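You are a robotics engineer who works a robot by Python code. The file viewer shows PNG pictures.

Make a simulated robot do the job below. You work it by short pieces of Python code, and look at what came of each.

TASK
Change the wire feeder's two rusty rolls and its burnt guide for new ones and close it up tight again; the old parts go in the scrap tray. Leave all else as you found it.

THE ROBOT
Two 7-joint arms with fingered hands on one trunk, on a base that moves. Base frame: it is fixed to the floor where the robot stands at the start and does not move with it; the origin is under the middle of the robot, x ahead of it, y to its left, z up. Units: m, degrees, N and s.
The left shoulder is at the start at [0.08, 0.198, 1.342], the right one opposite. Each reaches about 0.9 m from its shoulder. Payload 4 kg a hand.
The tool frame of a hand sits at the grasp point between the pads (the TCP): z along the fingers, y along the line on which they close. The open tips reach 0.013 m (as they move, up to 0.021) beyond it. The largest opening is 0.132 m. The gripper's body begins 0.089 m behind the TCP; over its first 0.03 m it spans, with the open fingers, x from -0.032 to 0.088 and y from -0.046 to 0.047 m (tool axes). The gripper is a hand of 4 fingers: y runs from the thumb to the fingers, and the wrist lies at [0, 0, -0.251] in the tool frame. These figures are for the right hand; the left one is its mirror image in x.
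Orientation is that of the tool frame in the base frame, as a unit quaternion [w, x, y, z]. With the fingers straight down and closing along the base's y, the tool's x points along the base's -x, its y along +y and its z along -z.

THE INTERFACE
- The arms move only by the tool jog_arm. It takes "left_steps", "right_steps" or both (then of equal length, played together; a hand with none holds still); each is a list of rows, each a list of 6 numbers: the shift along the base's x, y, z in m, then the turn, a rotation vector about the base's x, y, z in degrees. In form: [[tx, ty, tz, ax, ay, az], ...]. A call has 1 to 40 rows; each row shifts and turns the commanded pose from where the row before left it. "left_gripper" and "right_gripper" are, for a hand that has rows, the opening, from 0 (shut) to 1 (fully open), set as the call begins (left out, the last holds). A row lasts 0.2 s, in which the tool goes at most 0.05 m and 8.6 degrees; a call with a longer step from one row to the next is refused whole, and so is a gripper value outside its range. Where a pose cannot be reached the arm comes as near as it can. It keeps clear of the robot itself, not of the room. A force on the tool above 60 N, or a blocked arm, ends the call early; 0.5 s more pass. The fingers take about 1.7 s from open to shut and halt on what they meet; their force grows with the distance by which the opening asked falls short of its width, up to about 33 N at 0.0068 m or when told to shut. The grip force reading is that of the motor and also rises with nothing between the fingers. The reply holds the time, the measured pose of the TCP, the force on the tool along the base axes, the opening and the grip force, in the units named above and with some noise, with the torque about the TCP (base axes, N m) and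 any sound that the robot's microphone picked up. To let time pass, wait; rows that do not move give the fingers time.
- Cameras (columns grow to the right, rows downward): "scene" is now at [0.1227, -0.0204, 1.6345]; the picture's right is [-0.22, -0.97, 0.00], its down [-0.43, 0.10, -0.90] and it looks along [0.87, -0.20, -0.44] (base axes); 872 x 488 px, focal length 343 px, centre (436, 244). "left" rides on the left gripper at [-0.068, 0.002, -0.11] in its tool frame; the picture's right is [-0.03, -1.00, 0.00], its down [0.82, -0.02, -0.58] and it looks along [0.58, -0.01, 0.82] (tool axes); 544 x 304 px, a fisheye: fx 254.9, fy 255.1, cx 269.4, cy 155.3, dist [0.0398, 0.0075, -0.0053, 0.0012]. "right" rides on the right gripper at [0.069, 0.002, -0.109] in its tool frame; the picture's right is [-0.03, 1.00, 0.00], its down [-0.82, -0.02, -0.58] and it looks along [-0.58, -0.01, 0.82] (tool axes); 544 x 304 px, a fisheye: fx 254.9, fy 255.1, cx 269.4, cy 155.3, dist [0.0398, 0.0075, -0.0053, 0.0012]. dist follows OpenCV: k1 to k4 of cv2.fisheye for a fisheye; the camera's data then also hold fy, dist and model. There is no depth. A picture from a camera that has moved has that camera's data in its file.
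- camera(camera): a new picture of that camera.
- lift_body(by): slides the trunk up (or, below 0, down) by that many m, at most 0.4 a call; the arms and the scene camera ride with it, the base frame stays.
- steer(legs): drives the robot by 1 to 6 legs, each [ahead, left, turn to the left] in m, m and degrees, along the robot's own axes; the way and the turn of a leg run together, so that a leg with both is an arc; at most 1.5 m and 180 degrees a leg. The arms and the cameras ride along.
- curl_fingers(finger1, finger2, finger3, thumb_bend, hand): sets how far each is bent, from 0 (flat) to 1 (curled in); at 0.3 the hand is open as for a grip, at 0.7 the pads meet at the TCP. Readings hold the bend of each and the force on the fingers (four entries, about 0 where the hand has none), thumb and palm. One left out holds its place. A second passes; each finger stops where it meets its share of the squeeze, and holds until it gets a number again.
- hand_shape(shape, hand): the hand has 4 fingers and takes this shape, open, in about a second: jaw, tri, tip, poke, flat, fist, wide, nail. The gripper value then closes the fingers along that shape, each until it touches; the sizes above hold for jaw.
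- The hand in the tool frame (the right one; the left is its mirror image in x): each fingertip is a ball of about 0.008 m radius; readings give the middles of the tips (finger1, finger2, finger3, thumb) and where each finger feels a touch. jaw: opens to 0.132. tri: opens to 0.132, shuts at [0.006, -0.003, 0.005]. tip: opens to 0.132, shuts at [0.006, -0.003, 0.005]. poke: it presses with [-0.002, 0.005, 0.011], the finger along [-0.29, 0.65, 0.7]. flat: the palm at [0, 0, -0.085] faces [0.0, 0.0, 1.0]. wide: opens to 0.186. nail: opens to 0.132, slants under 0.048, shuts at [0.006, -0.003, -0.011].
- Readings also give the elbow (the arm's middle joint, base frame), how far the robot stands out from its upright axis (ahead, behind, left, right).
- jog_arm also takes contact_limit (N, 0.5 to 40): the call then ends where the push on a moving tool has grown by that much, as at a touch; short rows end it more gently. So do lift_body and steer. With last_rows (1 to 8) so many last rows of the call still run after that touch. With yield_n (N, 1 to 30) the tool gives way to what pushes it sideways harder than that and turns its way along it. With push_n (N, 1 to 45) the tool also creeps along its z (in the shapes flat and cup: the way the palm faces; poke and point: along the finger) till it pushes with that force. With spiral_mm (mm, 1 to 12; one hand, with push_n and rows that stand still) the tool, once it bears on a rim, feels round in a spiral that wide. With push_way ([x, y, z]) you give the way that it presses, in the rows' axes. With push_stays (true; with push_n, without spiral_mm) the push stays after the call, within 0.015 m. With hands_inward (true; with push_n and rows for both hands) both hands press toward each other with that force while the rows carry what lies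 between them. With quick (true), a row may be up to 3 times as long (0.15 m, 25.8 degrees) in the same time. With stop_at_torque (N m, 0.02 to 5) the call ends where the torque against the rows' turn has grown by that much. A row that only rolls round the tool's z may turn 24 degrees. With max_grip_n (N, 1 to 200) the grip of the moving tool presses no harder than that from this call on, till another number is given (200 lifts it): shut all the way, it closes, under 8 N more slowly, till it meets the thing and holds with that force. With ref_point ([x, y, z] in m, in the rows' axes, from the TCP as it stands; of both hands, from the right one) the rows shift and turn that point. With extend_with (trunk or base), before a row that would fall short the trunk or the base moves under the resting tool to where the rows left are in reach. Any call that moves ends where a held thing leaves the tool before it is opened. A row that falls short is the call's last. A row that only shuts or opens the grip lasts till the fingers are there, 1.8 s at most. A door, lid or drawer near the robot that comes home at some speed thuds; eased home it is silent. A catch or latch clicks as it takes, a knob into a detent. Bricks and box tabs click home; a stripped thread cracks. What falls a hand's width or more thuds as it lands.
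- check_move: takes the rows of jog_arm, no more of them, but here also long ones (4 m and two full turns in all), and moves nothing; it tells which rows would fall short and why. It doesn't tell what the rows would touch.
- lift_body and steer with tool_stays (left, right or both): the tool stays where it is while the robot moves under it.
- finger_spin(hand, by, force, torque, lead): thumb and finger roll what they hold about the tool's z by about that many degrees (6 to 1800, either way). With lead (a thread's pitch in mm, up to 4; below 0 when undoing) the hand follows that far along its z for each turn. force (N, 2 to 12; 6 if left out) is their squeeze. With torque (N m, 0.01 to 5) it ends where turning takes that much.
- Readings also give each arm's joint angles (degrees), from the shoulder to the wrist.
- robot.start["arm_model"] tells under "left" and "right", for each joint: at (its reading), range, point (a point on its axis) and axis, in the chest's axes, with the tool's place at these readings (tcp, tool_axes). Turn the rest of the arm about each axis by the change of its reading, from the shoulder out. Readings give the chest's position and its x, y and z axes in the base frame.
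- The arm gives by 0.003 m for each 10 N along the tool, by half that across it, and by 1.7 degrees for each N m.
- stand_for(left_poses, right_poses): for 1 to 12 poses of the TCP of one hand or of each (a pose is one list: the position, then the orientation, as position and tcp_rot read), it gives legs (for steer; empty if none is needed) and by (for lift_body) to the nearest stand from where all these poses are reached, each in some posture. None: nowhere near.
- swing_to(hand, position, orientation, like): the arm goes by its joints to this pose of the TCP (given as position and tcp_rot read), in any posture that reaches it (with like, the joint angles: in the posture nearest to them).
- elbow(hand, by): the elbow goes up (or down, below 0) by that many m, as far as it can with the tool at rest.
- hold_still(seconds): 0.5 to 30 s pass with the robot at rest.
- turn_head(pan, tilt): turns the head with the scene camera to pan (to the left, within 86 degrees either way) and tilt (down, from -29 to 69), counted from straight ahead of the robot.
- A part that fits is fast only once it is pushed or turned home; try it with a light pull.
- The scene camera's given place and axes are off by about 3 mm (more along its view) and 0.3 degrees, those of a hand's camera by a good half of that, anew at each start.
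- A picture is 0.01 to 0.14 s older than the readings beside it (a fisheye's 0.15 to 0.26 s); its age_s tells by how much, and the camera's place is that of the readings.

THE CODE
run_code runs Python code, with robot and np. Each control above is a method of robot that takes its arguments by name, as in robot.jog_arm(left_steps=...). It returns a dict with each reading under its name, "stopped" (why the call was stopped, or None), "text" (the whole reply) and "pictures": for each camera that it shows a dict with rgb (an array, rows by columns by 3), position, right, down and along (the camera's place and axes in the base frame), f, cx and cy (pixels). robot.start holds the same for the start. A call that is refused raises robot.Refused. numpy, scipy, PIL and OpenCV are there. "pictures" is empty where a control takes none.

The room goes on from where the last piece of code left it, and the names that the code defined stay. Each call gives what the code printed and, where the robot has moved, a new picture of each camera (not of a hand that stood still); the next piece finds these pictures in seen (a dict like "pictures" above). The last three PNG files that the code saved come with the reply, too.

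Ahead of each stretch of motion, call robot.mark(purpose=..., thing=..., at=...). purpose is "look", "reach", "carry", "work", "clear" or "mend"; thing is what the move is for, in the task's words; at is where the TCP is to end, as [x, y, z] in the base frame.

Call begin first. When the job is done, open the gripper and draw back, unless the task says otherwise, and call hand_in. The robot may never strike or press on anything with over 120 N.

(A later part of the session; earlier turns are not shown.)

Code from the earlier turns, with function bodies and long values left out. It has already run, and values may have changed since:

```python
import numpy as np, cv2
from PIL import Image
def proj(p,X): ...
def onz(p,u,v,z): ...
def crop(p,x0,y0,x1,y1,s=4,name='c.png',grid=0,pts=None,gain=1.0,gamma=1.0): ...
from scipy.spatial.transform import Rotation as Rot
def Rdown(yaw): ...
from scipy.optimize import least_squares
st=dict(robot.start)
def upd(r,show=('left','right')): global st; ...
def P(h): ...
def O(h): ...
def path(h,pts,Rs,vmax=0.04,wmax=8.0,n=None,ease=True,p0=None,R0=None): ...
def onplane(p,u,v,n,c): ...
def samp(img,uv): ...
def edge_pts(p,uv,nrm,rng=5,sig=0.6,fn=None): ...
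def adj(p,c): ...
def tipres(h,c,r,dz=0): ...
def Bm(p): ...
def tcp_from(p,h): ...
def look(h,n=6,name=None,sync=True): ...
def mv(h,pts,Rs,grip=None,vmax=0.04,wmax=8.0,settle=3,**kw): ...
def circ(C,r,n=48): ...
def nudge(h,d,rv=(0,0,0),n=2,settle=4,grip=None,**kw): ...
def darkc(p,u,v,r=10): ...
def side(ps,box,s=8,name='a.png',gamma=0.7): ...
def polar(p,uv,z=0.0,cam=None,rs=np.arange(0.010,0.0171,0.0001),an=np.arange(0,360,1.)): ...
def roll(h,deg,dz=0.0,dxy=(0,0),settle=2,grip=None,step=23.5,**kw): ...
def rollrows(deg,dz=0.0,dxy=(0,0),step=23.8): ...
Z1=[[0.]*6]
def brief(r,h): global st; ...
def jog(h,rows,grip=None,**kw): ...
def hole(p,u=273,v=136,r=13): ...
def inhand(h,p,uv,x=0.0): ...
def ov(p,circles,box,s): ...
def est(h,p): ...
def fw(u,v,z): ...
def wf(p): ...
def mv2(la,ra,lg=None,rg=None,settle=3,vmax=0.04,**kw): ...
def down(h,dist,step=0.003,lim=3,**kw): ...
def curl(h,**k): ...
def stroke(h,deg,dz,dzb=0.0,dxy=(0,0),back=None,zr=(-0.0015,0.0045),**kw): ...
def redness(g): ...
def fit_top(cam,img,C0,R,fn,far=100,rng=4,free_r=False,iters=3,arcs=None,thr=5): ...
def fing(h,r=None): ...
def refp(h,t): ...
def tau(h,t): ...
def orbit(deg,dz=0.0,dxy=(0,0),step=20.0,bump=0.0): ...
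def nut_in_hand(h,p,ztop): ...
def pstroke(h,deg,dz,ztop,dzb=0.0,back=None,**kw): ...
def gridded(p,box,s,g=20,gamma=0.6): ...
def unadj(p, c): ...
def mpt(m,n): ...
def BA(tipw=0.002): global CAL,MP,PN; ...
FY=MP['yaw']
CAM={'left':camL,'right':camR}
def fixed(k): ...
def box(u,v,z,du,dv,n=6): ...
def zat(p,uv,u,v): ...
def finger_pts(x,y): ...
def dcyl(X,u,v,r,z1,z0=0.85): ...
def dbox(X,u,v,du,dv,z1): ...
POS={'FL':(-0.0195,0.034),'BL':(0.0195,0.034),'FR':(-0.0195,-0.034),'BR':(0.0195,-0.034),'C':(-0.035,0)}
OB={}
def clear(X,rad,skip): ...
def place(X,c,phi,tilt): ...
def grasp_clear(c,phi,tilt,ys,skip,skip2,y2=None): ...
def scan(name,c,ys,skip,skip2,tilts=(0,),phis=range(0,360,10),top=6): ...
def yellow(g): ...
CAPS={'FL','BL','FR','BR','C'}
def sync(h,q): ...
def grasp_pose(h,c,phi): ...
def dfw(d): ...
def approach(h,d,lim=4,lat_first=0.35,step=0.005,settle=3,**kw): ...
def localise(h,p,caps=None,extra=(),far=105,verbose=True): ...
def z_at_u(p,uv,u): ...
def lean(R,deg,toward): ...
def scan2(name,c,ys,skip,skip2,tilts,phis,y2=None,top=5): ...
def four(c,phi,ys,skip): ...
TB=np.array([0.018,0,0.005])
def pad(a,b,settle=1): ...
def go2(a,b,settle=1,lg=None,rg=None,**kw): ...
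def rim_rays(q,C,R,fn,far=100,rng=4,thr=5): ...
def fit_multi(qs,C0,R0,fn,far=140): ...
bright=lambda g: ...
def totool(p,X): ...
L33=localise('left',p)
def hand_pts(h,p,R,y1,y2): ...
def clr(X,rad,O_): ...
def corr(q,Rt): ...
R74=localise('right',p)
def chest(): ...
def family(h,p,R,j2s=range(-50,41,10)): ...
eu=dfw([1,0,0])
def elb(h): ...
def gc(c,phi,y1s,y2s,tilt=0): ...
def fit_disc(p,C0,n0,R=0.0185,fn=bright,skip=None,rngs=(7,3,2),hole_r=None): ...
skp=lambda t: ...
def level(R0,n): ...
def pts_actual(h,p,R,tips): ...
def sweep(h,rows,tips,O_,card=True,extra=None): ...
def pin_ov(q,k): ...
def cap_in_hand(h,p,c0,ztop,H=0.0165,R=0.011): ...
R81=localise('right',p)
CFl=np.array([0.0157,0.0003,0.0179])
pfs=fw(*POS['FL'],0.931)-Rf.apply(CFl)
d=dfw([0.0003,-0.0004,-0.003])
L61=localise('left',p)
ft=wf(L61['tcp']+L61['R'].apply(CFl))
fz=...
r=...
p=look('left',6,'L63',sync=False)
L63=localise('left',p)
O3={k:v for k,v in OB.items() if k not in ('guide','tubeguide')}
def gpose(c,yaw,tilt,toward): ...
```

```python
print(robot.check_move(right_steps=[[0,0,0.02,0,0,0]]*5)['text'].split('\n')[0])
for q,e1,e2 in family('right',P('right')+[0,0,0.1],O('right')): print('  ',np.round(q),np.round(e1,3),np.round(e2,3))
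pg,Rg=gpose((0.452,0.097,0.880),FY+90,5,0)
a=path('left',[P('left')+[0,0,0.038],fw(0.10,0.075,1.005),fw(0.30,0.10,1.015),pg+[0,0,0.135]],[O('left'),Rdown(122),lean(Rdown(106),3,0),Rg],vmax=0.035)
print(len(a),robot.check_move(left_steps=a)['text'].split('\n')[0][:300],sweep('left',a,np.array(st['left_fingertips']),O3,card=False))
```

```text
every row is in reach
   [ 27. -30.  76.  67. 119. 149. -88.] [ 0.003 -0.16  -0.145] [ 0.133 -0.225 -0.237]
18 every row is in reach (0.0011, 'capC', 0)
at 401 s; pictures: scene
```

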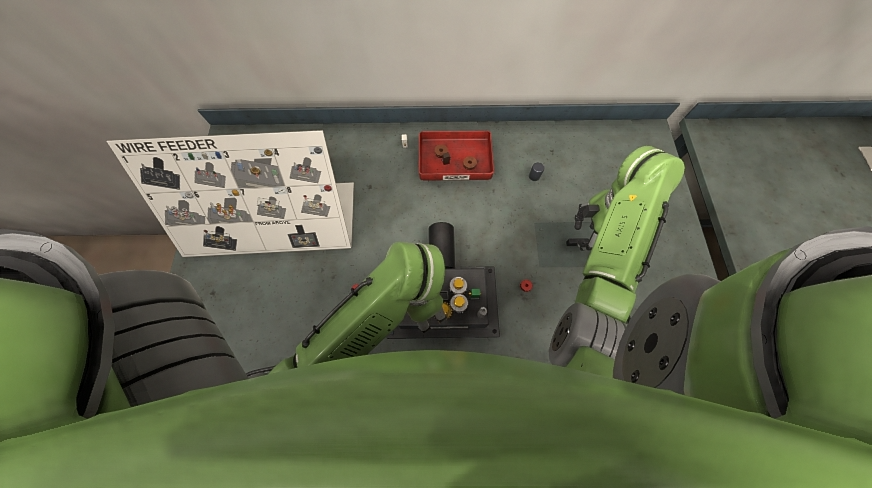

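```python
s=look('scene',3); crop(s,380,90,460,170,10,'b.png',grid=10)
for uv in [(400,123.5),(420,123.5)]: print(wf(onz(s,*uv,0.85)))
ub=wf(onz(s,400,123.5,0.85))[0]
print('rail top',wf(onplane(s,400,107,eu,fw(ub,0,0)@eu)))
```

```text
[0.5262 0.1137 0.85  ]
[0.5254 0.055  0.85  ]
rail top [0.5262 0.1071 0.9162]
at 401 s; pictures: b.png
```

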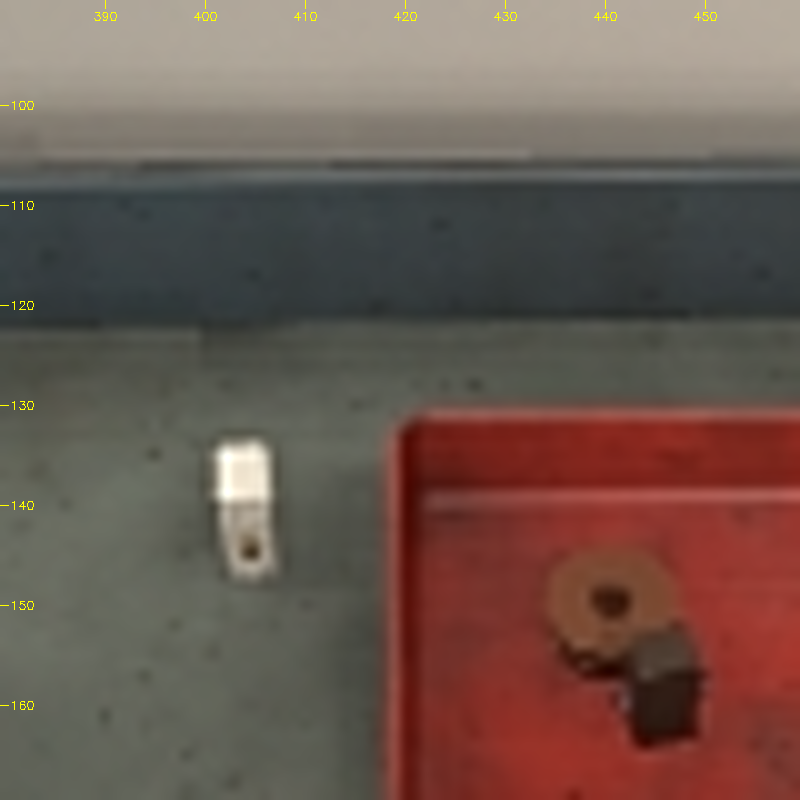

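```python
robot.mark(purpose='reach',thing='new guide',at=list(map(float,pg)))
r=jog('left',a); elb('left')
if not r['stopped']:
    r=robot.lift_body(by=-0.1,tool_stays='right'); upd(r); elb('left'); elb('right')
p=look('left',6,'L64',sync=False); L64=p; crop(p,150,40,390,260,4,'a.png',grid=20)
```

```text
t 405.5 p [1.0426, 0.0703, 1.0205] F [0.1, 0.1, -0.2] T [0.03, 0.01, 0.02] w 0.0274 gf 0.0 j7 -25.0 ['stops so far: 1']
   q [-8.8, 49.7, 17.2, 26.9, 145.0, 107.6, -25.0] link end [ 0.204  0.178 -0.108] elbow [ 0.371  0.152 -0.14 ] chest z 1.4283
t 408.7 stopped: None
  >> stops so far: 1
  left p [1.0417, 0.0702, 0.9204] yaw 100.9 z [ 0.085  0.012 -0.996] F [-0.1, -0.6, 1.0] T [-0.03, 0.0, 0.01] w 0.0274 gf 0.0 [0.0, 0.0, 0.1, 0.0, 0.0, 0.1]
  right p [0.8253, -0.4386, 0.9203] yaw 101.3 z [-0.002 -0.006 -1.   ] F [0.0, -0.4, -0.3] T [0.0, -0.01, -0.03] w 0.0277 gf 0.2 [0.1, 0.0, 0.0, 0.1, 0.0, 0.0]
   q [-8.9, 51.8, 9.8, 32.1, 145.1, 107.4, -24.9] link end [ 0.208  0.177 -0.103] elbow [ 0.371  0.152 -0.151] chest z 1.3411
   q [26.7, -33.4, 79.1, 63.0, 126.0, 139.7, -81.3] link end [-0.005 -0.156 -0.14 ] elbow [ 0.125 -0.221 -0.231] chest z 1.3411
left tcp by camera [1.0424 0.0688 0.9199] minus reading (mm) [ 0.7066 -1.4039 -0.4516] z [ 0.0876  0.013  -0.9961]
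at 409 s; pictures: scene, left, a.png
```

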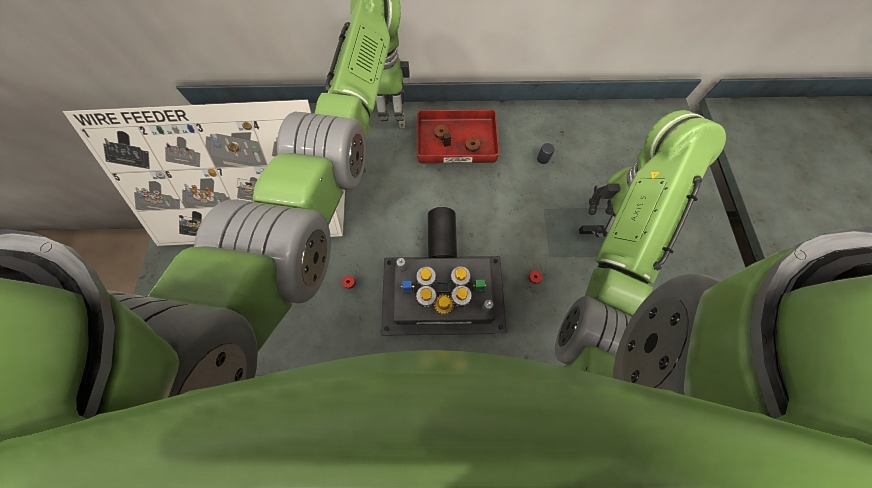

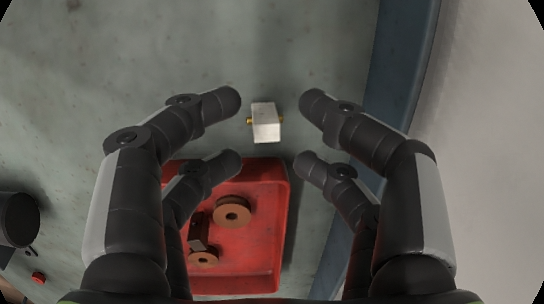

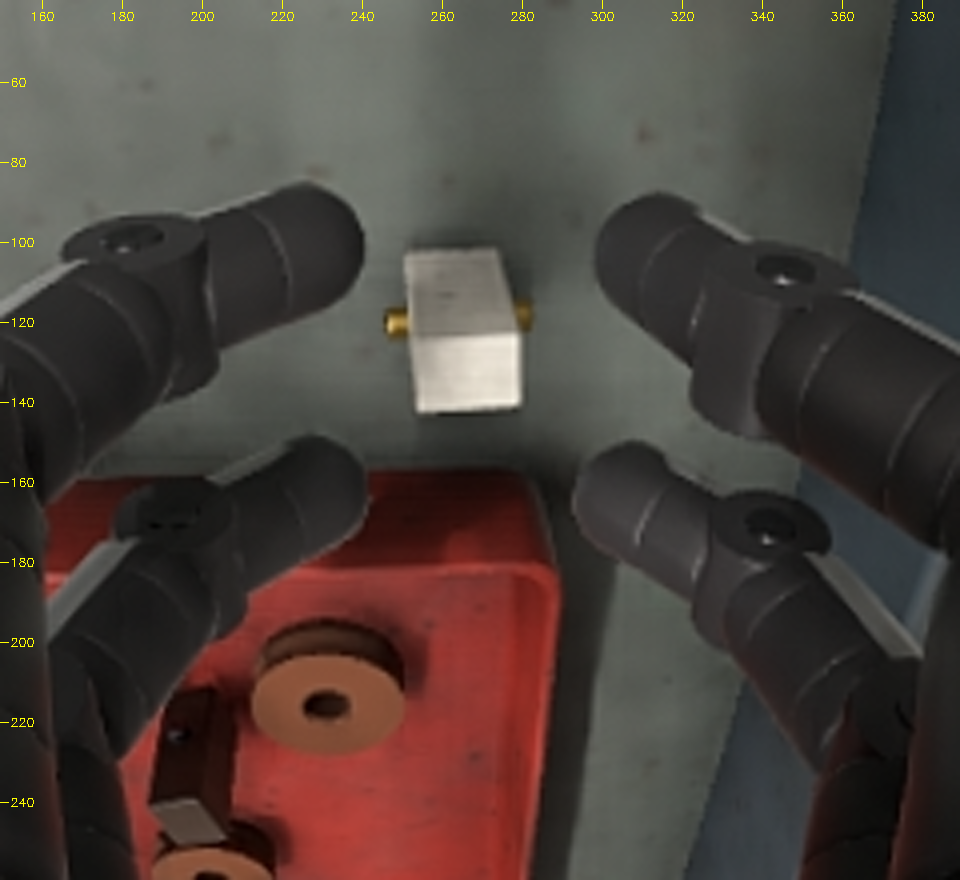

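```python
def box_corners(c,R,size):
    return np.array([c+R.apply([sx*size[0]/2,sy*size[1]/2,sz*size[2]]) for sz in (0,-1) for sx,sy in ((-1,-1),(1,-1),(1,1),(-1,1))])
def box_edges(cam,c,R,size):
    """visible edges of a box whose top middle is c and whose local z points up"""
    K=box_corners(c,R,size); o=cam['position']
    faces={(0,1,2,3):[0,0,1],(4,5,6,7):[0,0,-1],(0,1,5,4):[0,-1,0],(1,2,6,5):[1,0,0],(2,3,7,6):[0,1,0],(3,0,4,7):[-1,0,0]}
    cnt={}
    for f,n in faces.items():
        d=o-K[list(f)].mean(0)
        if R.apply(n)@d/np.linalg.norm(d)>0.03:
            for i in range(4): e=tuple(sorted((f[i],f[(i+1)%4]))); cnt[e]=cnt.get(e,0)+1
    return cnt
def fit_box(cam,c0,R0,size,free=(0,1,2,5),fit_size=False,rngs=(5,3,2),mask=None,inner=True):
    x=np.zeros(9); idx=list(free)+([6,7,8] if fit_size else [])
    def model(x): return c0+x[:3],Rot.from_rotvec(x[3:6])*R0,np.array(size)+x[6:9]
    for rng in rngs:
        c,R,sz=model(x); K=box_corners(c,R,sz); obs=[]
        for (i,j),k in box_edges(cam,c,R,sz).items():
            if k==2 and not inner: continue
            t=np.linspace(0.15,0.85,14); X=K[i]+np.outer(t,K[j]-K[i]); uv=proj(cam,X); d=uv[-1]-uv[0]; n=np.tile(np.array([-d[1],d[0]])/np.linalg.norm(d),(len(t),1))
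            e,s=edge_pts(cam,uv,n,rng); ok=(s>7)&(np.linalg.norm(e-uv,axis=1)<rng-0.55)
            for q in (-2.,2.): ok&=yellow(samp(cam['rgb'].astype(float),e+q*n))<28
            if mask is not None: ok&=mask(e)
            obs+=[(i,j,t[m],e[m],n[m]) for m in range(len(t)) if ok[m]]
        I=np.array([o[0] for o in obs]);J=np.array([o[1] for o in obs]);T=np.array([o[2] for o in obs]);E=np.array([o[3] for o in obs]);N=np.array([o[4] for o in obs])
        def res(y):
            xx=x.copy(); xx[idx]=y; K=box_corners(*model(xx)); return ((proj(cam,K[I]+(K[J]-K[I])*T[:,None])-E)*N).sum(1)/0.3
        s_=least_squares(res,x[idx],loss='cauchy',x_scale=[0.02 if i in (3,4,5) else 0.001 for i in idx]); x[idx]=s_.x
    return model(x)+(np.median(abs(s_.fun))*0.3,len(obs))
def draw_box(cam,c,R,size,bx,s=8):
    K=box_corners(c,R,size); L=[(proj(cam,K[i]+np.outer(np.linspace(0,1,12),K[j]-K[i])),(255,0,0)) for (i,j) in box_edges(cam,c,R,size)]
    return ov(cam,L,bx,s)
c0=onz(L64,266.4,132.5,0.885); R0=Rot.from_euler('z',FY,degrees=True)
c,R,sz,e,n=fit_box(L64,c0,R0,(0.018,0.014,0.035),free=(0,1,5),fit_size=True); print(wf(c),R.as_euler('zyx',degrees=True),sz,e,n)
im1=draw_box(L64,c,R,sz,(235,90,300,155),10)
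c,R,sz,e,n=fit_box(L64,c0,R0,(0.018,0.014,0.035),free=(0,1,2,5)); print(wf(c),R.as_euler('zyx',degrees=True),sz,e,n)
Image.fromarray(np.hstack([im1,draw_box(L64,c,R,sz,(235,90,300,155),10)])).save('a.png')
```

```text
[0.4529 0.0971 0.885 ] [14.3118  0.     -0.    ] [0.0173 0.0138 0.0345] 0.19496253965641444 89
[0.4531 0.0951 0.8814] [13.7  0.  -0. ] [0.018 0.014 0.035] 0.1990073136888941 88
at 409 s; pictures: a.png
```

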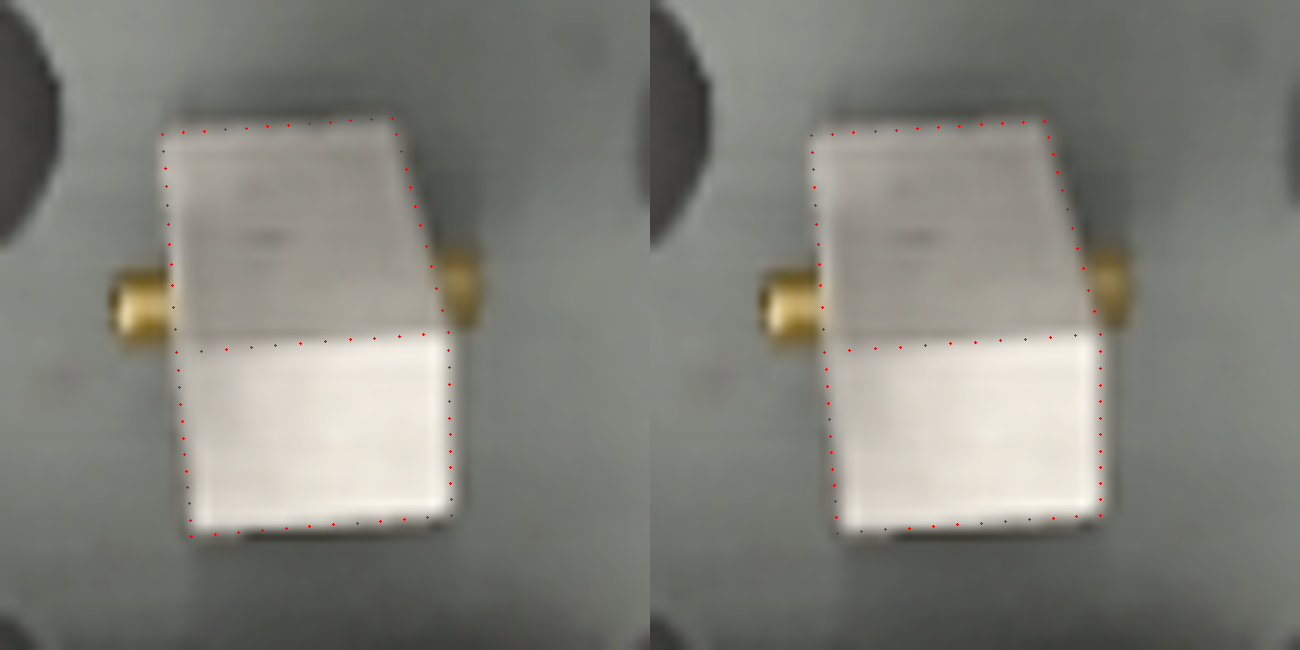

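```python
c,R,sz,e,n=fit_box(L64,c0,R0,(0.018,0.014,0.035),free=(0,1,5),fit_size=True); GS=(0.0174,0.0137,0.0346); GC,GR=c,R
print('tube height',onplane(L64,248.5,120.5,GR.apply([0,1,0]),GC@GR.apply([0,1,0]))[2]-0.85)
Rg=lean(Rdown(104),5,3); pg=np.r_[GC[:2],0.880]-Rg.apply([0.017,0.0003,0.005]); sync('left',L64)
r=mv('left',[pg+[0,0,0.014]],Rg,grip=0.24,vmax=0.008,settle=2,max_grip_n=20); elb('left')
p=look('left',6,'L65',sync=False); L65=p
c,R,sz,e,n=fit_box(p,GC,GR,GS,free=(0,1,2,5)); print(wf(c),R.as_euler('zyx',degrees=True),e,n,totool(p,c))
c,R,sz,e,n=fit_box(p,GC,GR,GS,free=(0,1,5)); print(wf(c),R.as_euler('zyx',degrees=True),e,n,totool(p,c))
Image.fromarray(draw_box(p,c,R,sz,(205,80,335,190),7)).save('a.png')
```

```text
tube height 0.01547230242906883
t 410.2 stopped: None
  >> left joints allow a turn about the tool's z of: [160.0, -190.0]
  >> stops so far: 1
  left p [1.042, 0.0713, 0.8981] yaw 104.2 z [ 0.077  0.021 -0.997] F [1.3, 0.8, -0.3] T [-0.02, 0.01, 0.03] w 0.0311 gf 0.0 [0.0, 0.1, 0.0, 0.0, 0.0, 0.0]
   q [-8.9, 55.4, 4.5, 29.1, 147.4, 101.6, -18.8] link end [ 0.214  0.176 -0.095] elbow [ 0.376  0.151 -0.147] chest z 1.3412
left tcp by camera [1.0428 0.0717 0.8979] minus reading (mm) [ 0.806   0.408  -0.2041] z [ 0.0784  0.0199 -0.9967]
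[0.4533 0.0985 0.8853] [14.0191  0.     -0.    ] 0.2027508937198855 88 [0.0175 0.0006 0.0126]
[0.4533 0.0983 0.885 ] [14.1936  0.     -0.    ] 0.21074052380989888 88 [0.0177 0.0006 0.0129]
at 410 s; pictures: scene, left, a.png
```

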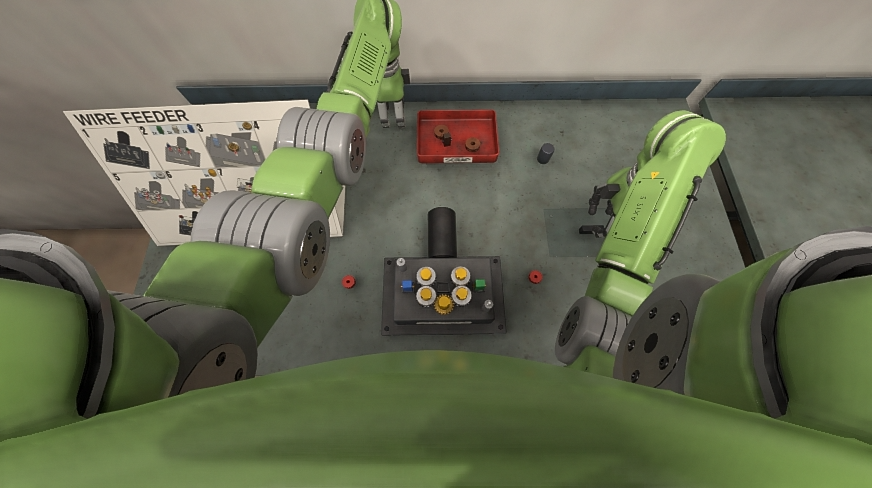

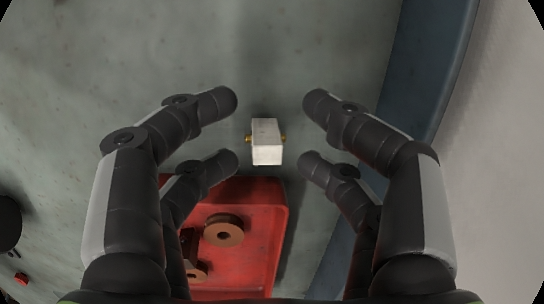

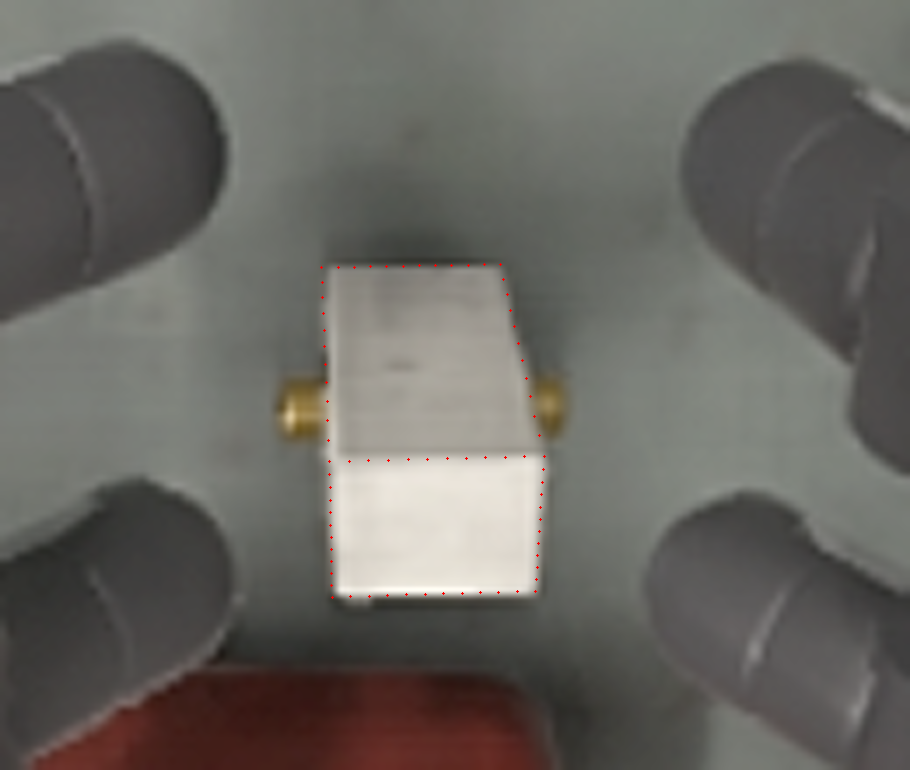

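```python
GC=c; tg=np.r_[GC[:2],0.880]-L65['R'].apply([0.017,0.0002,0.005]); d=tg-L65['tcp']; print(d)
r=jog('left',[list(map(float,np.r_[d/3,0,0,0]))]*3+Z1*2)
p=look('left',6,'L66',sync=False); L66=p
c,R,sz,e,n=fit_box(p,GC,GR,GS,free=(0,1,2,5)); T_=totool(p,c-[0,0,0.005]); print(wf(c),R.as_euler('zyx',degrees=True),e,n,T_)
d=p['R'].apply(T_-[0.017,0.0002,0.005]); print(d)
if np.linalg.norm(d)<0.004:
    first=[list(map(float,np.r_[d,0,0,0]))] if np.linalg.norm(d)>0.0009 else []
    if first: jog('left',first+Z1)
    r=jog('left',Z1*8,grip=0.0); fing('left',r)
    p=look('left',6,'L67',sync=False); L67=p
crop(p,205,80,335,200,7,'a.png')
```

```text
[ 0.0004 -0.0006 -0.0129]
t 411.3 p [1.0422, 0.0702, 0.8873] F [-0.38, 0.36, -0.16] T [0.02, 0.02, 0.0] w 0.0311 gf 0.1 j7 -17.0 ['stops so far: 1']
left tcp by camera [1.0426 0.0708 0.8868] minus reading (mm) [ 0.4064  0.6447 -0.4757] z [ 0.0787  0.0199 -0.9967]
[0.4529 0.0987 0.8848] [12.8185  0.     -0.    ] 0.11709560898417391 88 [0.0165 0.0002 0.007 ]
[ 0.      0.0006 -0.002 ]
t 412.2 p [1.0418, 0.0704, 0.8859] F [-0.1, -0.2, 0.5] T [0.02, -0.02, -0.02] w 0.0311 gf 0.1 j7 -16.8 ['stops so far: 1']
t 415.0 p [1.0417, 0.0704, 0.8858] F [0.05, 0.09, -0.07] T [-0.04, -0.03, -0.01] w 0.0046 gf 20.4 j7 -16.7 ['stops so far: 1']
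    [[-0.0187, 0.0039, 0.0041], [0.0175, 0.0156, 0.0047], [0.0182, -0.013, 0.0049], [-0.018, -0.0044, 0.0038]] [0.1, 18.0, 18.0, 0.0, 0.0, 0.1] ['left_touch: [-, [0.018, 0.0103, 0.005], [0.0188, -0.008, 0.0045], -]']
left tcp by camera [1.0424 0.0704 0.8841] minus reading (mm) [ 0.6978  0.0486 -1.7468] z [ 0.0782  0.0191 -0.9968]
at 415 s; pictures: scene, left, a.png
```

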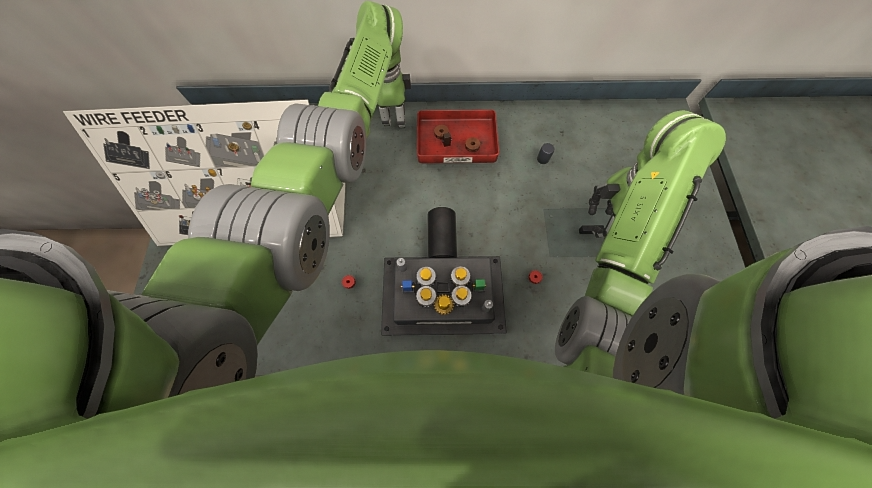

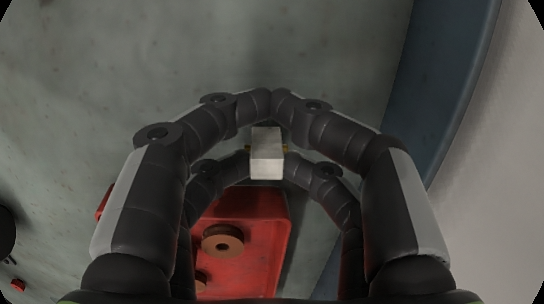

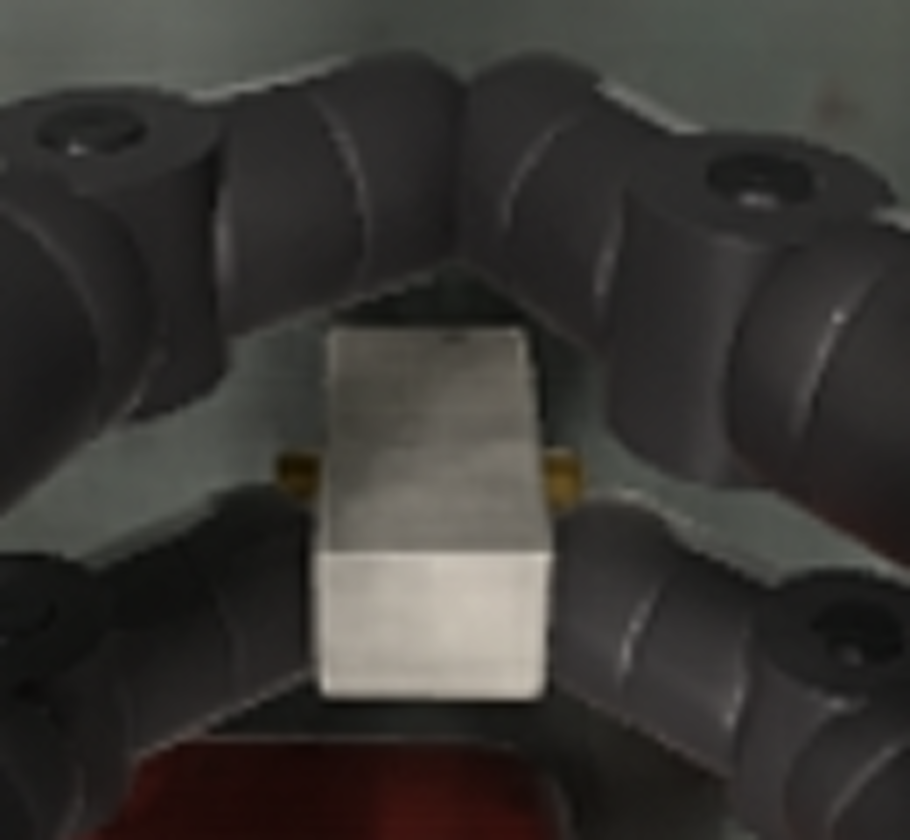

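```python
robot.mark(purpose='carry',thing='new guide',at=list(map(float,fw(0.018,0,0.945))))
r=robot.lift_body(by=0.09,tool_stays='right'); upd(r); elb('left'); elb('right'); fing('left',r)
p=look('left',8,'L68',sync=False); L68=p
def guide_in_hand(p,c0=None,R0=None):
    cam=dict(CAM['left']); cam['rgb']=p['rgb']
    c0=np.array([0.017,0.0005,-0.0005]) if c0 is None else c0
    R0=Rot.from_matrix(np.array([[0,1,0],[1,0,0],[0,0,-1.]])) if R0 is None else R0
    c,R,sz,e,n=fit_box(cam,c0,R0,GS,free=(0,1,2,3,4,5),rngs=(4,2.5,2))
    print('top',c,'down',-R.apply([0,0,1]),'long',R.apply([1,0,0]),'foot',c-R.apply([0,0,GS[2]]),round(e,2),n)
    return c,R,draw_box(cam,c,R,sz,(235,115,300,190),9)
c1,R1,i1=guide_in_hand(L67); cg,Rgh,i2=guide_in_hand(L68); Image.fromarray(np.hstack([i1,i2])).save('a.png')
```

```text
t 417.2 stopped: None
  >> stops so far: 1
  left p [1.0419, 0.0694, 0.9741] yaw 104.2 z [ 0.082  0.02  -0.996] F [0.6, 0.9, -0.1] T [-0.01, -0.01, 0.02] w 0.0046 gf 19.8 [0.0, 18.0, 18.1, 0.0, 0.0, 0.0]
  right p [0.8253, -0.4386, 0.9191] yaw 101.0 z [-0.006 -0.001 -1.   ] F [0.1, 0.9, 0.4] T [0.01, -0.01, -0.01] w 0.0277 gf 0.0 [0.0, 0.0, 0.0, 0.0, 0.1, 0.0]
   q [-9.0, 55.5, 6.4, 24.4, 149.1, 97.8, -16.9] link end [ 0.214  0.176 -0.095] elbow [ 0.377  0.15  -0.142] chest z 1.4257
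   q [26.7, -28.8, 64.5, 62.8, 137.7, 122.0, -69.6] link end [ 0.005 -0.161 -0.147] elbow [ 0.119 -0.218 -0.262] chest z 1.4257
    [[-0.0187, 0.0039, 0.0041], [0.0175, 0.0156, 0.0047], [0.0182, -0.013, 0.0049], [-0.018, -0.0044, 0.0038]] [0.0, 18.0, 18.1, 0.0, 0.0, 0.0] ['left_touch: [-, [0.0185, 0.0097, 0.0045], [0.0178, -0.0068, 0.0055], -]']
left tcp by camera [1.043  0.0699 0.9733] minus reading (mm) [ 1.0605  0.5408 -0.7766] z [ 0.0808  0.0191 -0.9966]
top [ 0.0152  0.0008 -0.0036] down [0.0151 0.0118 0.9998] long [ 0.0201  0.9997 -0.0121] foot [0.0157 0.0012 0.031 ] 0.1 89
top [ 0.015   0.0008 -0.0038] down [0.0167 0.0294 0.9994] long [ 0.007   0.9995 -0.0295] foot [0.0156 0.0018 0.0308] 0.1 86
at 417 s; pictures: scene, left, a.png
```

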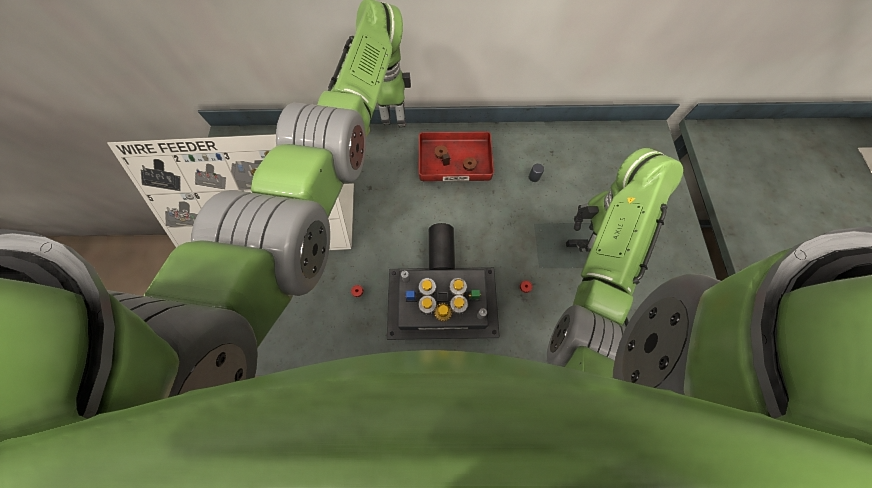

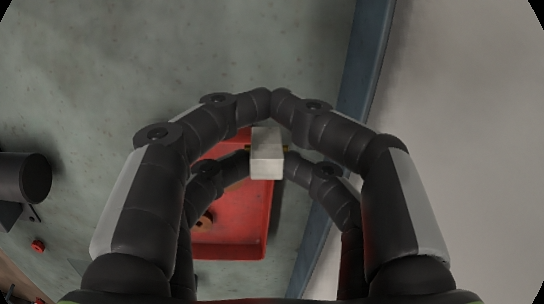

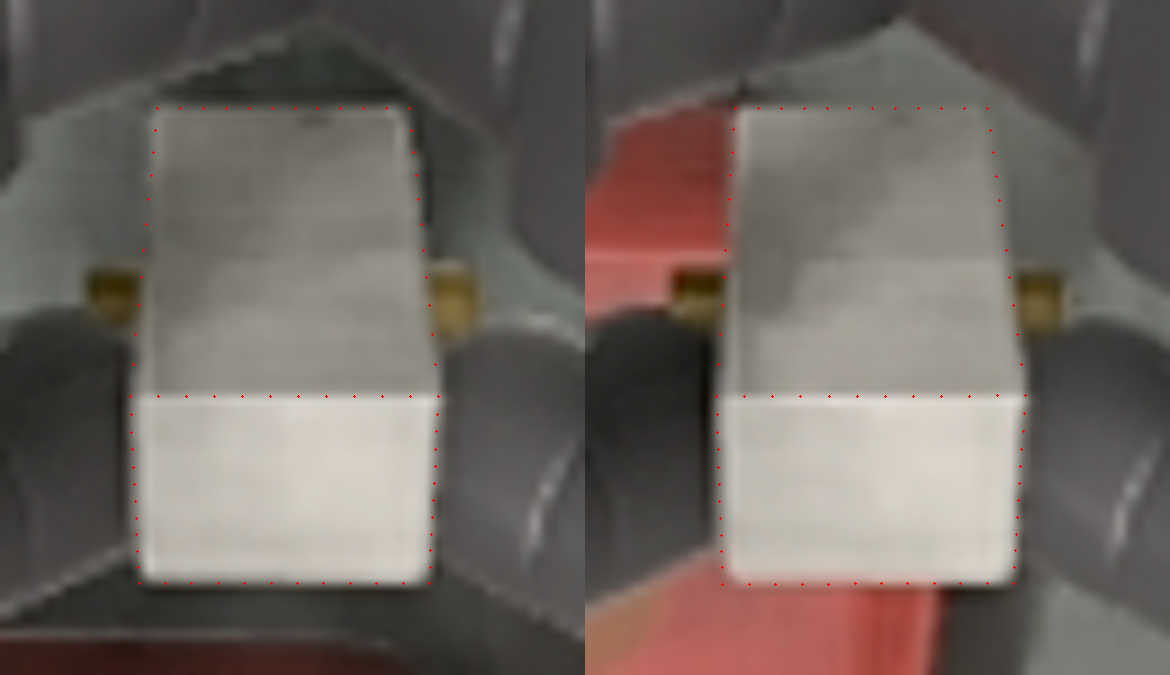

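```python
cam=dict(CAM['left']); cam['rgb']=L68['rgb']
cg,Rgh,GS2,e,n=fit_box(cam,np.array([0.0169,0.0008,-0.001]),Rgh,(0.0178,0.014,0.035),free=(0,1,3,4,5),fit_size=False,rngs=(3,2,2)); GF=cg-Rgh.apply([0,0,0.035]); print(cg,-Rgh.apply([0,0,1]),GF,e)
def sock(q,du=0.0075,dv=0.0095,w=0.002): return [(proj(q,box(0,0,0.916,du,dv,9)),(255,0,0)),(proj(q,box(0,0,0.916,du+w,dv+w,9)),(0,255,255))]
ims=[]
for q in (R74,R81,L33):
    u,v=proj(q,fw(0,0,0.916)).astype(int); v=max(v,32); ims.append(ov(q,sock(q),(u-32,v-32,u+32,v+32),8))
im=np.hstack(ims).astype(float); Image.fromarray(np.clip((im-40)*2.0,0,255).astype(np.uint8)).save('a.png')
```

```text
[ 0.0172  0.0008 -0.001 ] [0.0069 0.0278 0.9996] [0.0175 0.0018 0.034 ] 0.11874065158379044
at 417 s; pictures: a.png
```

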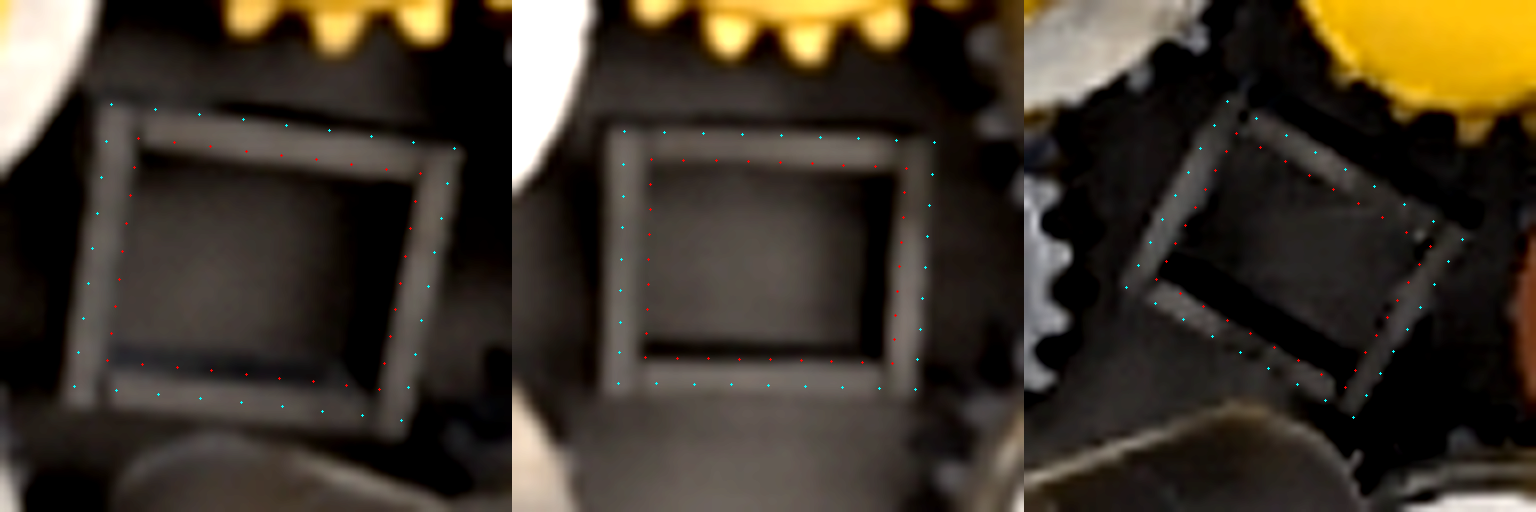

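```python
SC=np.array([0.0004,-0.0002])
def guide_R(Rgh):
    cands=[Rot.from_euler('z',FY+s,degrees=True)*Rgh.inv() for s in (90,-90)]
    return min(cands,key=lambda R:(R*Rdown(FY).inv()).magnitude())
RG=guide_R(Rgh); pG=fw(*SC,0.910)-RG.apply(GF); print(wf(pG),RG.apply([0,0,1]))
sync('left',L68)
a=path('left',[fw(0.33,0.085,1.0),fw(0.12,0.02,1.005),pG+[0,0,0.05]],[Rdown(80),Rdown(28),RG],vmax=0.035)
print(len(a),robot.check_move(left_steps=a)['text'].split('\n')[0],sweep('left',a,np.array(st['left_fingertips']),O3,card=False,extra=np.array([GF+[x,y,0] for x in (-.007,.007) for y in (-.009,.009)])))
r=jog('left',a+Z1*3); elb('left'); fing('left',r)
p=look('left',6,'L69',sync=False); L69=localise('left',p); crop(p,150,40,390,260,4,'a.png',grid=20,gamma=0.7)
print(wf(L69['tcp']+L69['R'].apply(GF)))
```

```text
[ 0.0176 -0.0012  0.9441] [ 0.0118 -0.0261 -0.9996]
16 every row is in reach (0.0189, 'capBL', 14)
t 421.6 p [0.6363, -0.1256, 0.9964] F [-0.08, -0.12, -0.37] T [-0.02, 0.02, 0.0] w 0.0045 gf 20.4 j7 -93.3 ['stops so far: 1']
   q [-48.2, -49.7, 75.3, 83.5, 128.8, 137.5, -93.3] link end [-0.008  0.293 -0.109] elbow [ 0.063  0.215 -0.244] chest z 1.4261
    [[-0.0187, 0.0039, 0.0041], [0.0175, 0.0156, 0.0047], [0.0182, -0.013, 0.0049], [-0.018, -0.0044, 0.0038]] [0.2, 17.9, 17.9, 0.1, 0.0, 0.0] ['left_touch: [-, [0.0185, 0.0095, 0.0051], [0.0179, -0.008, 0.005], -]']
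left tcp by camera [ 0.6356 -0.1261  0.9944] minus reading (mm) [-0.69   -0.489  -2.0439] z [ 0.0089 -0.0279 -0.9996]
  localised: n 99 median px 0.43 shift mm [-0.3 -0.3  1.1] tcp (u,v,z) [ 0.0142 -0.0012  0.9955] tilt [ 0.0082 -0.028  -0.9996]
[-0.0032 -0.0004  0.9614]
at 422 s; pictures: scene, left, a.png
```

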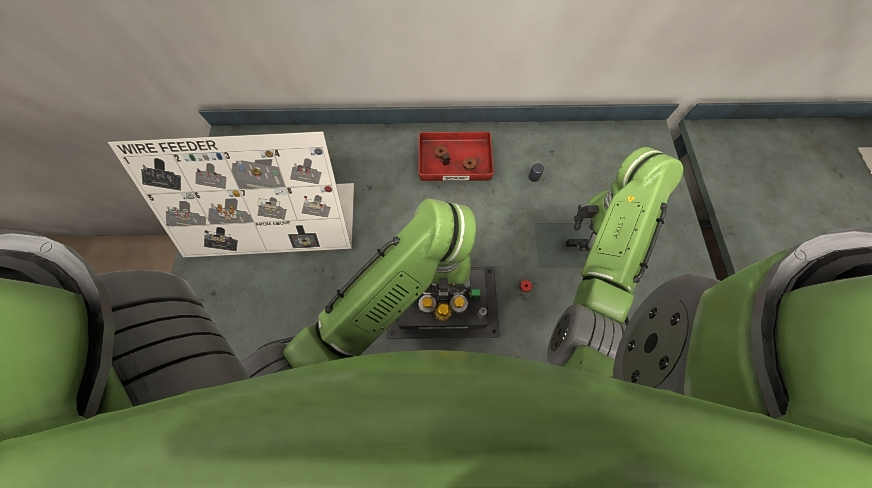

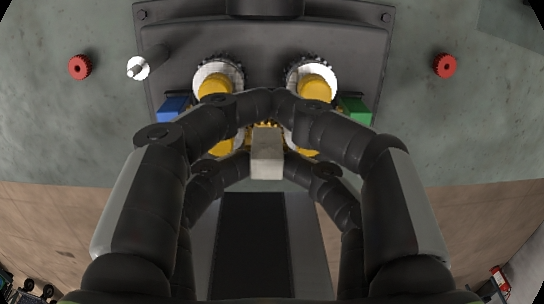

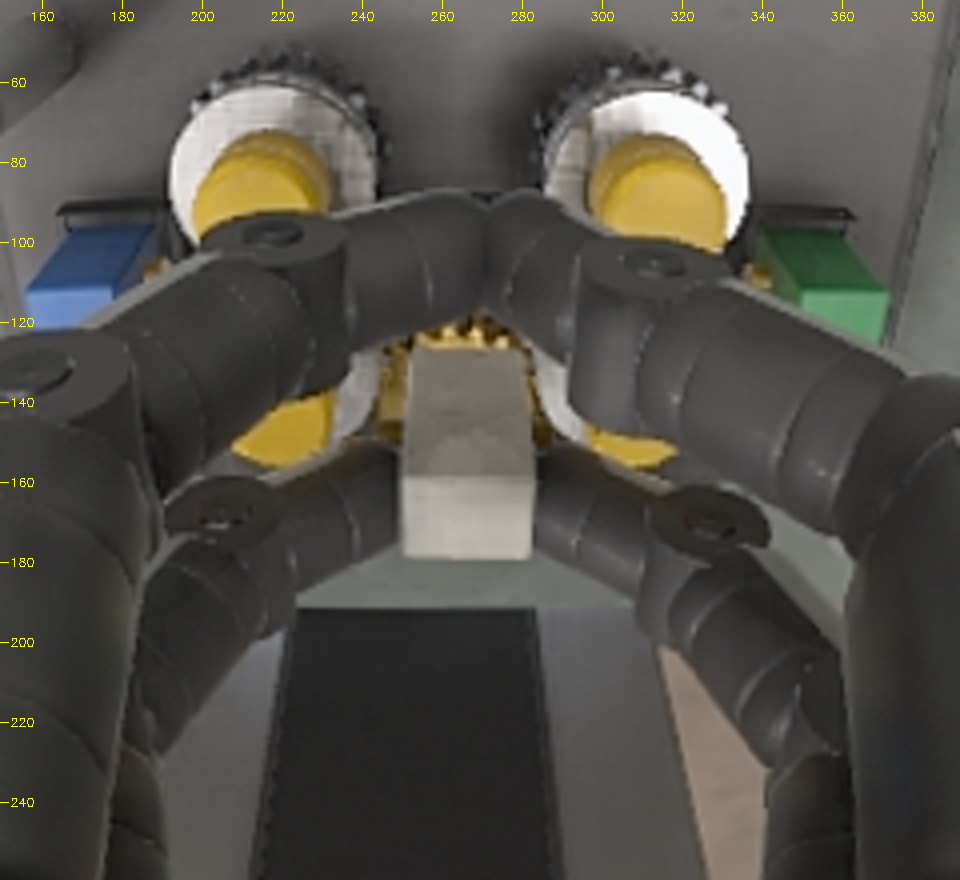

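```python
def model_pts(q):
    L=[]
    for k in ('FL','FR','BL','BR'):
        L+=[(proj(q,circ(fw(*POS[k],0.9306),0.0185,40)),(255,0,0))]
    for k in POS: L+=[(proj(q,circ(fw(*POS[k],0.9468),0.011,24)),(0,0,255))]
    for v in (0.07,-0.07): L+=[(proj(q,box(0,v,0.945,0.007,0.009,5)),(255,0,255))]
    L+=[(proj(q,box(*SC,0.916,0.0074,0.0096,7)),(0,255,255)),(proj(q,box(*SC,0.916,0.0098,0.012,7)),(0,255,0))]
    return L
Image.fromarray(ov(L69,model_pts(L69),(145,45,385,175),6)).save('a.png')
```

```text
at 422 s; pictures: a.png
```

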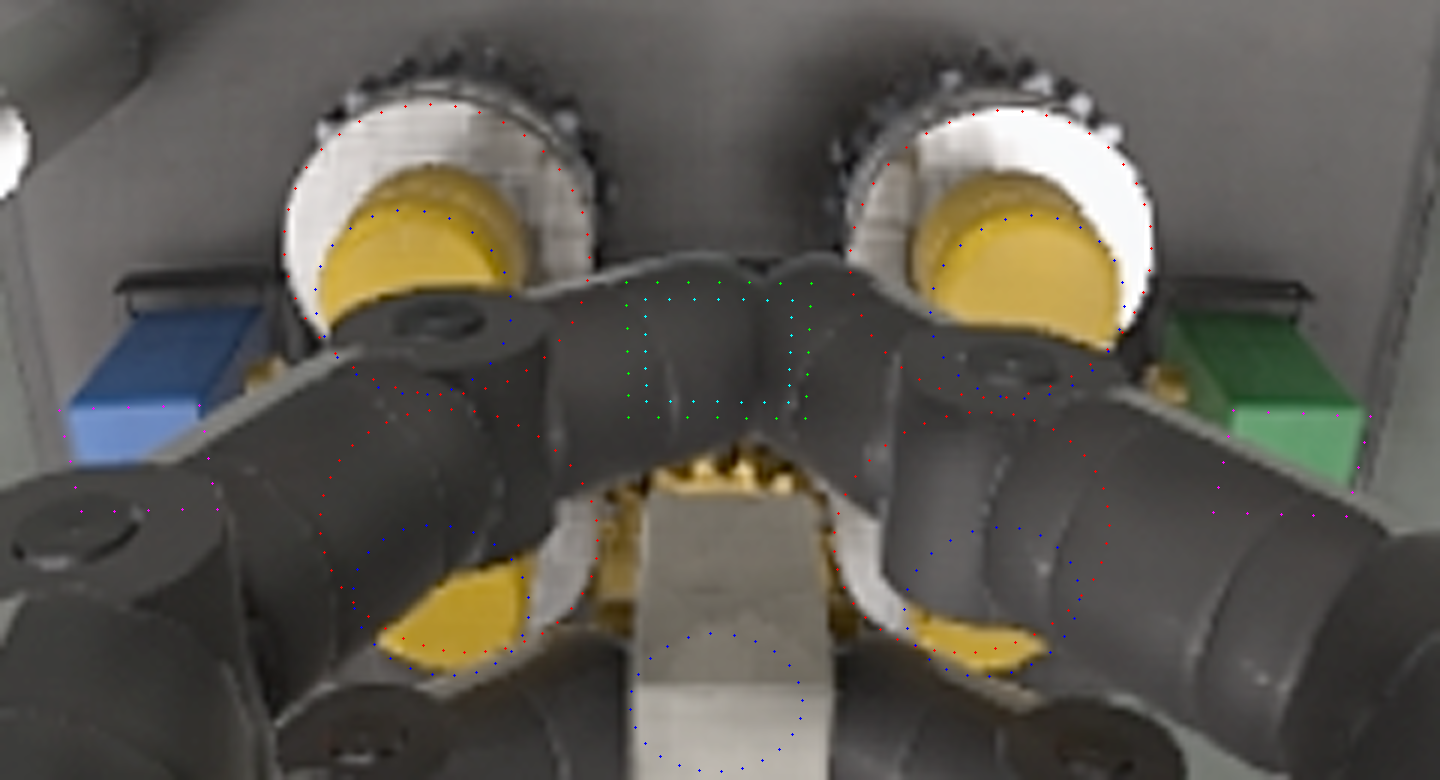

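```python
foot=L69['tcp']+L69['R'].apply(GF); d=fw(*SC,0.921)-foot+dfw([0.0003,0,0]); print(d)
r=approach('left',d,lim=4,settle=3); fing('left',r)
p=look('left',8,'L70',sync=False); L70=localise('left',p); print(wf(L70['tcp']+L70['R'].apply(GF)))
Image.fromarray(ov(L70,model_pts(L70),(145,60,385,240),6)).save('a.png'); crop(p,235,105,300,160,14,'b.png',grid=10,gamma=0.5)
```

```text
[ 0.0038  0.0009 -0.0404]
t 424.2 p [0.642, -0.1251, 0.9562] F [-0.16, -0.11, -0.11] T [0.0, 0.0, 0.03] w 0.0045 gf 20.2 j7 -89.0 ['stops so far: 1']
    [[-0.0187, 0.0039, 0.0041], [0.0175, 0.0156, 0.0047], [0.0182, -0.013, 0.0049], [-0.018, -0.0044, 0.0038]] [0.1, 17.8, 17.9, 0.1, 0.0, 0.0] ['left_touch: [-, [0.0185, 0.01, 0.0052], [0.0176, -0.0078, 0.0048], -]']
left tcp by camera [ 0.6427 -0.1247  0.9555] minus reading (mm) [ 0.6771  0.4417 -0.673 ] z [ 0.0093 -0.0277 -0.9996]
  localised: n 108 median px 0.28 shift mm [ 0.2 -0.1 -1.3] tcp (u,v,z) [ 0.022  -0.001   0.9542] tilt [ 0.0106 -0.0274 -0.9996]
[ 0.0047 -0.0001  0.9201]
at 424 s; pictures: scene, left, a.png, b.png
```

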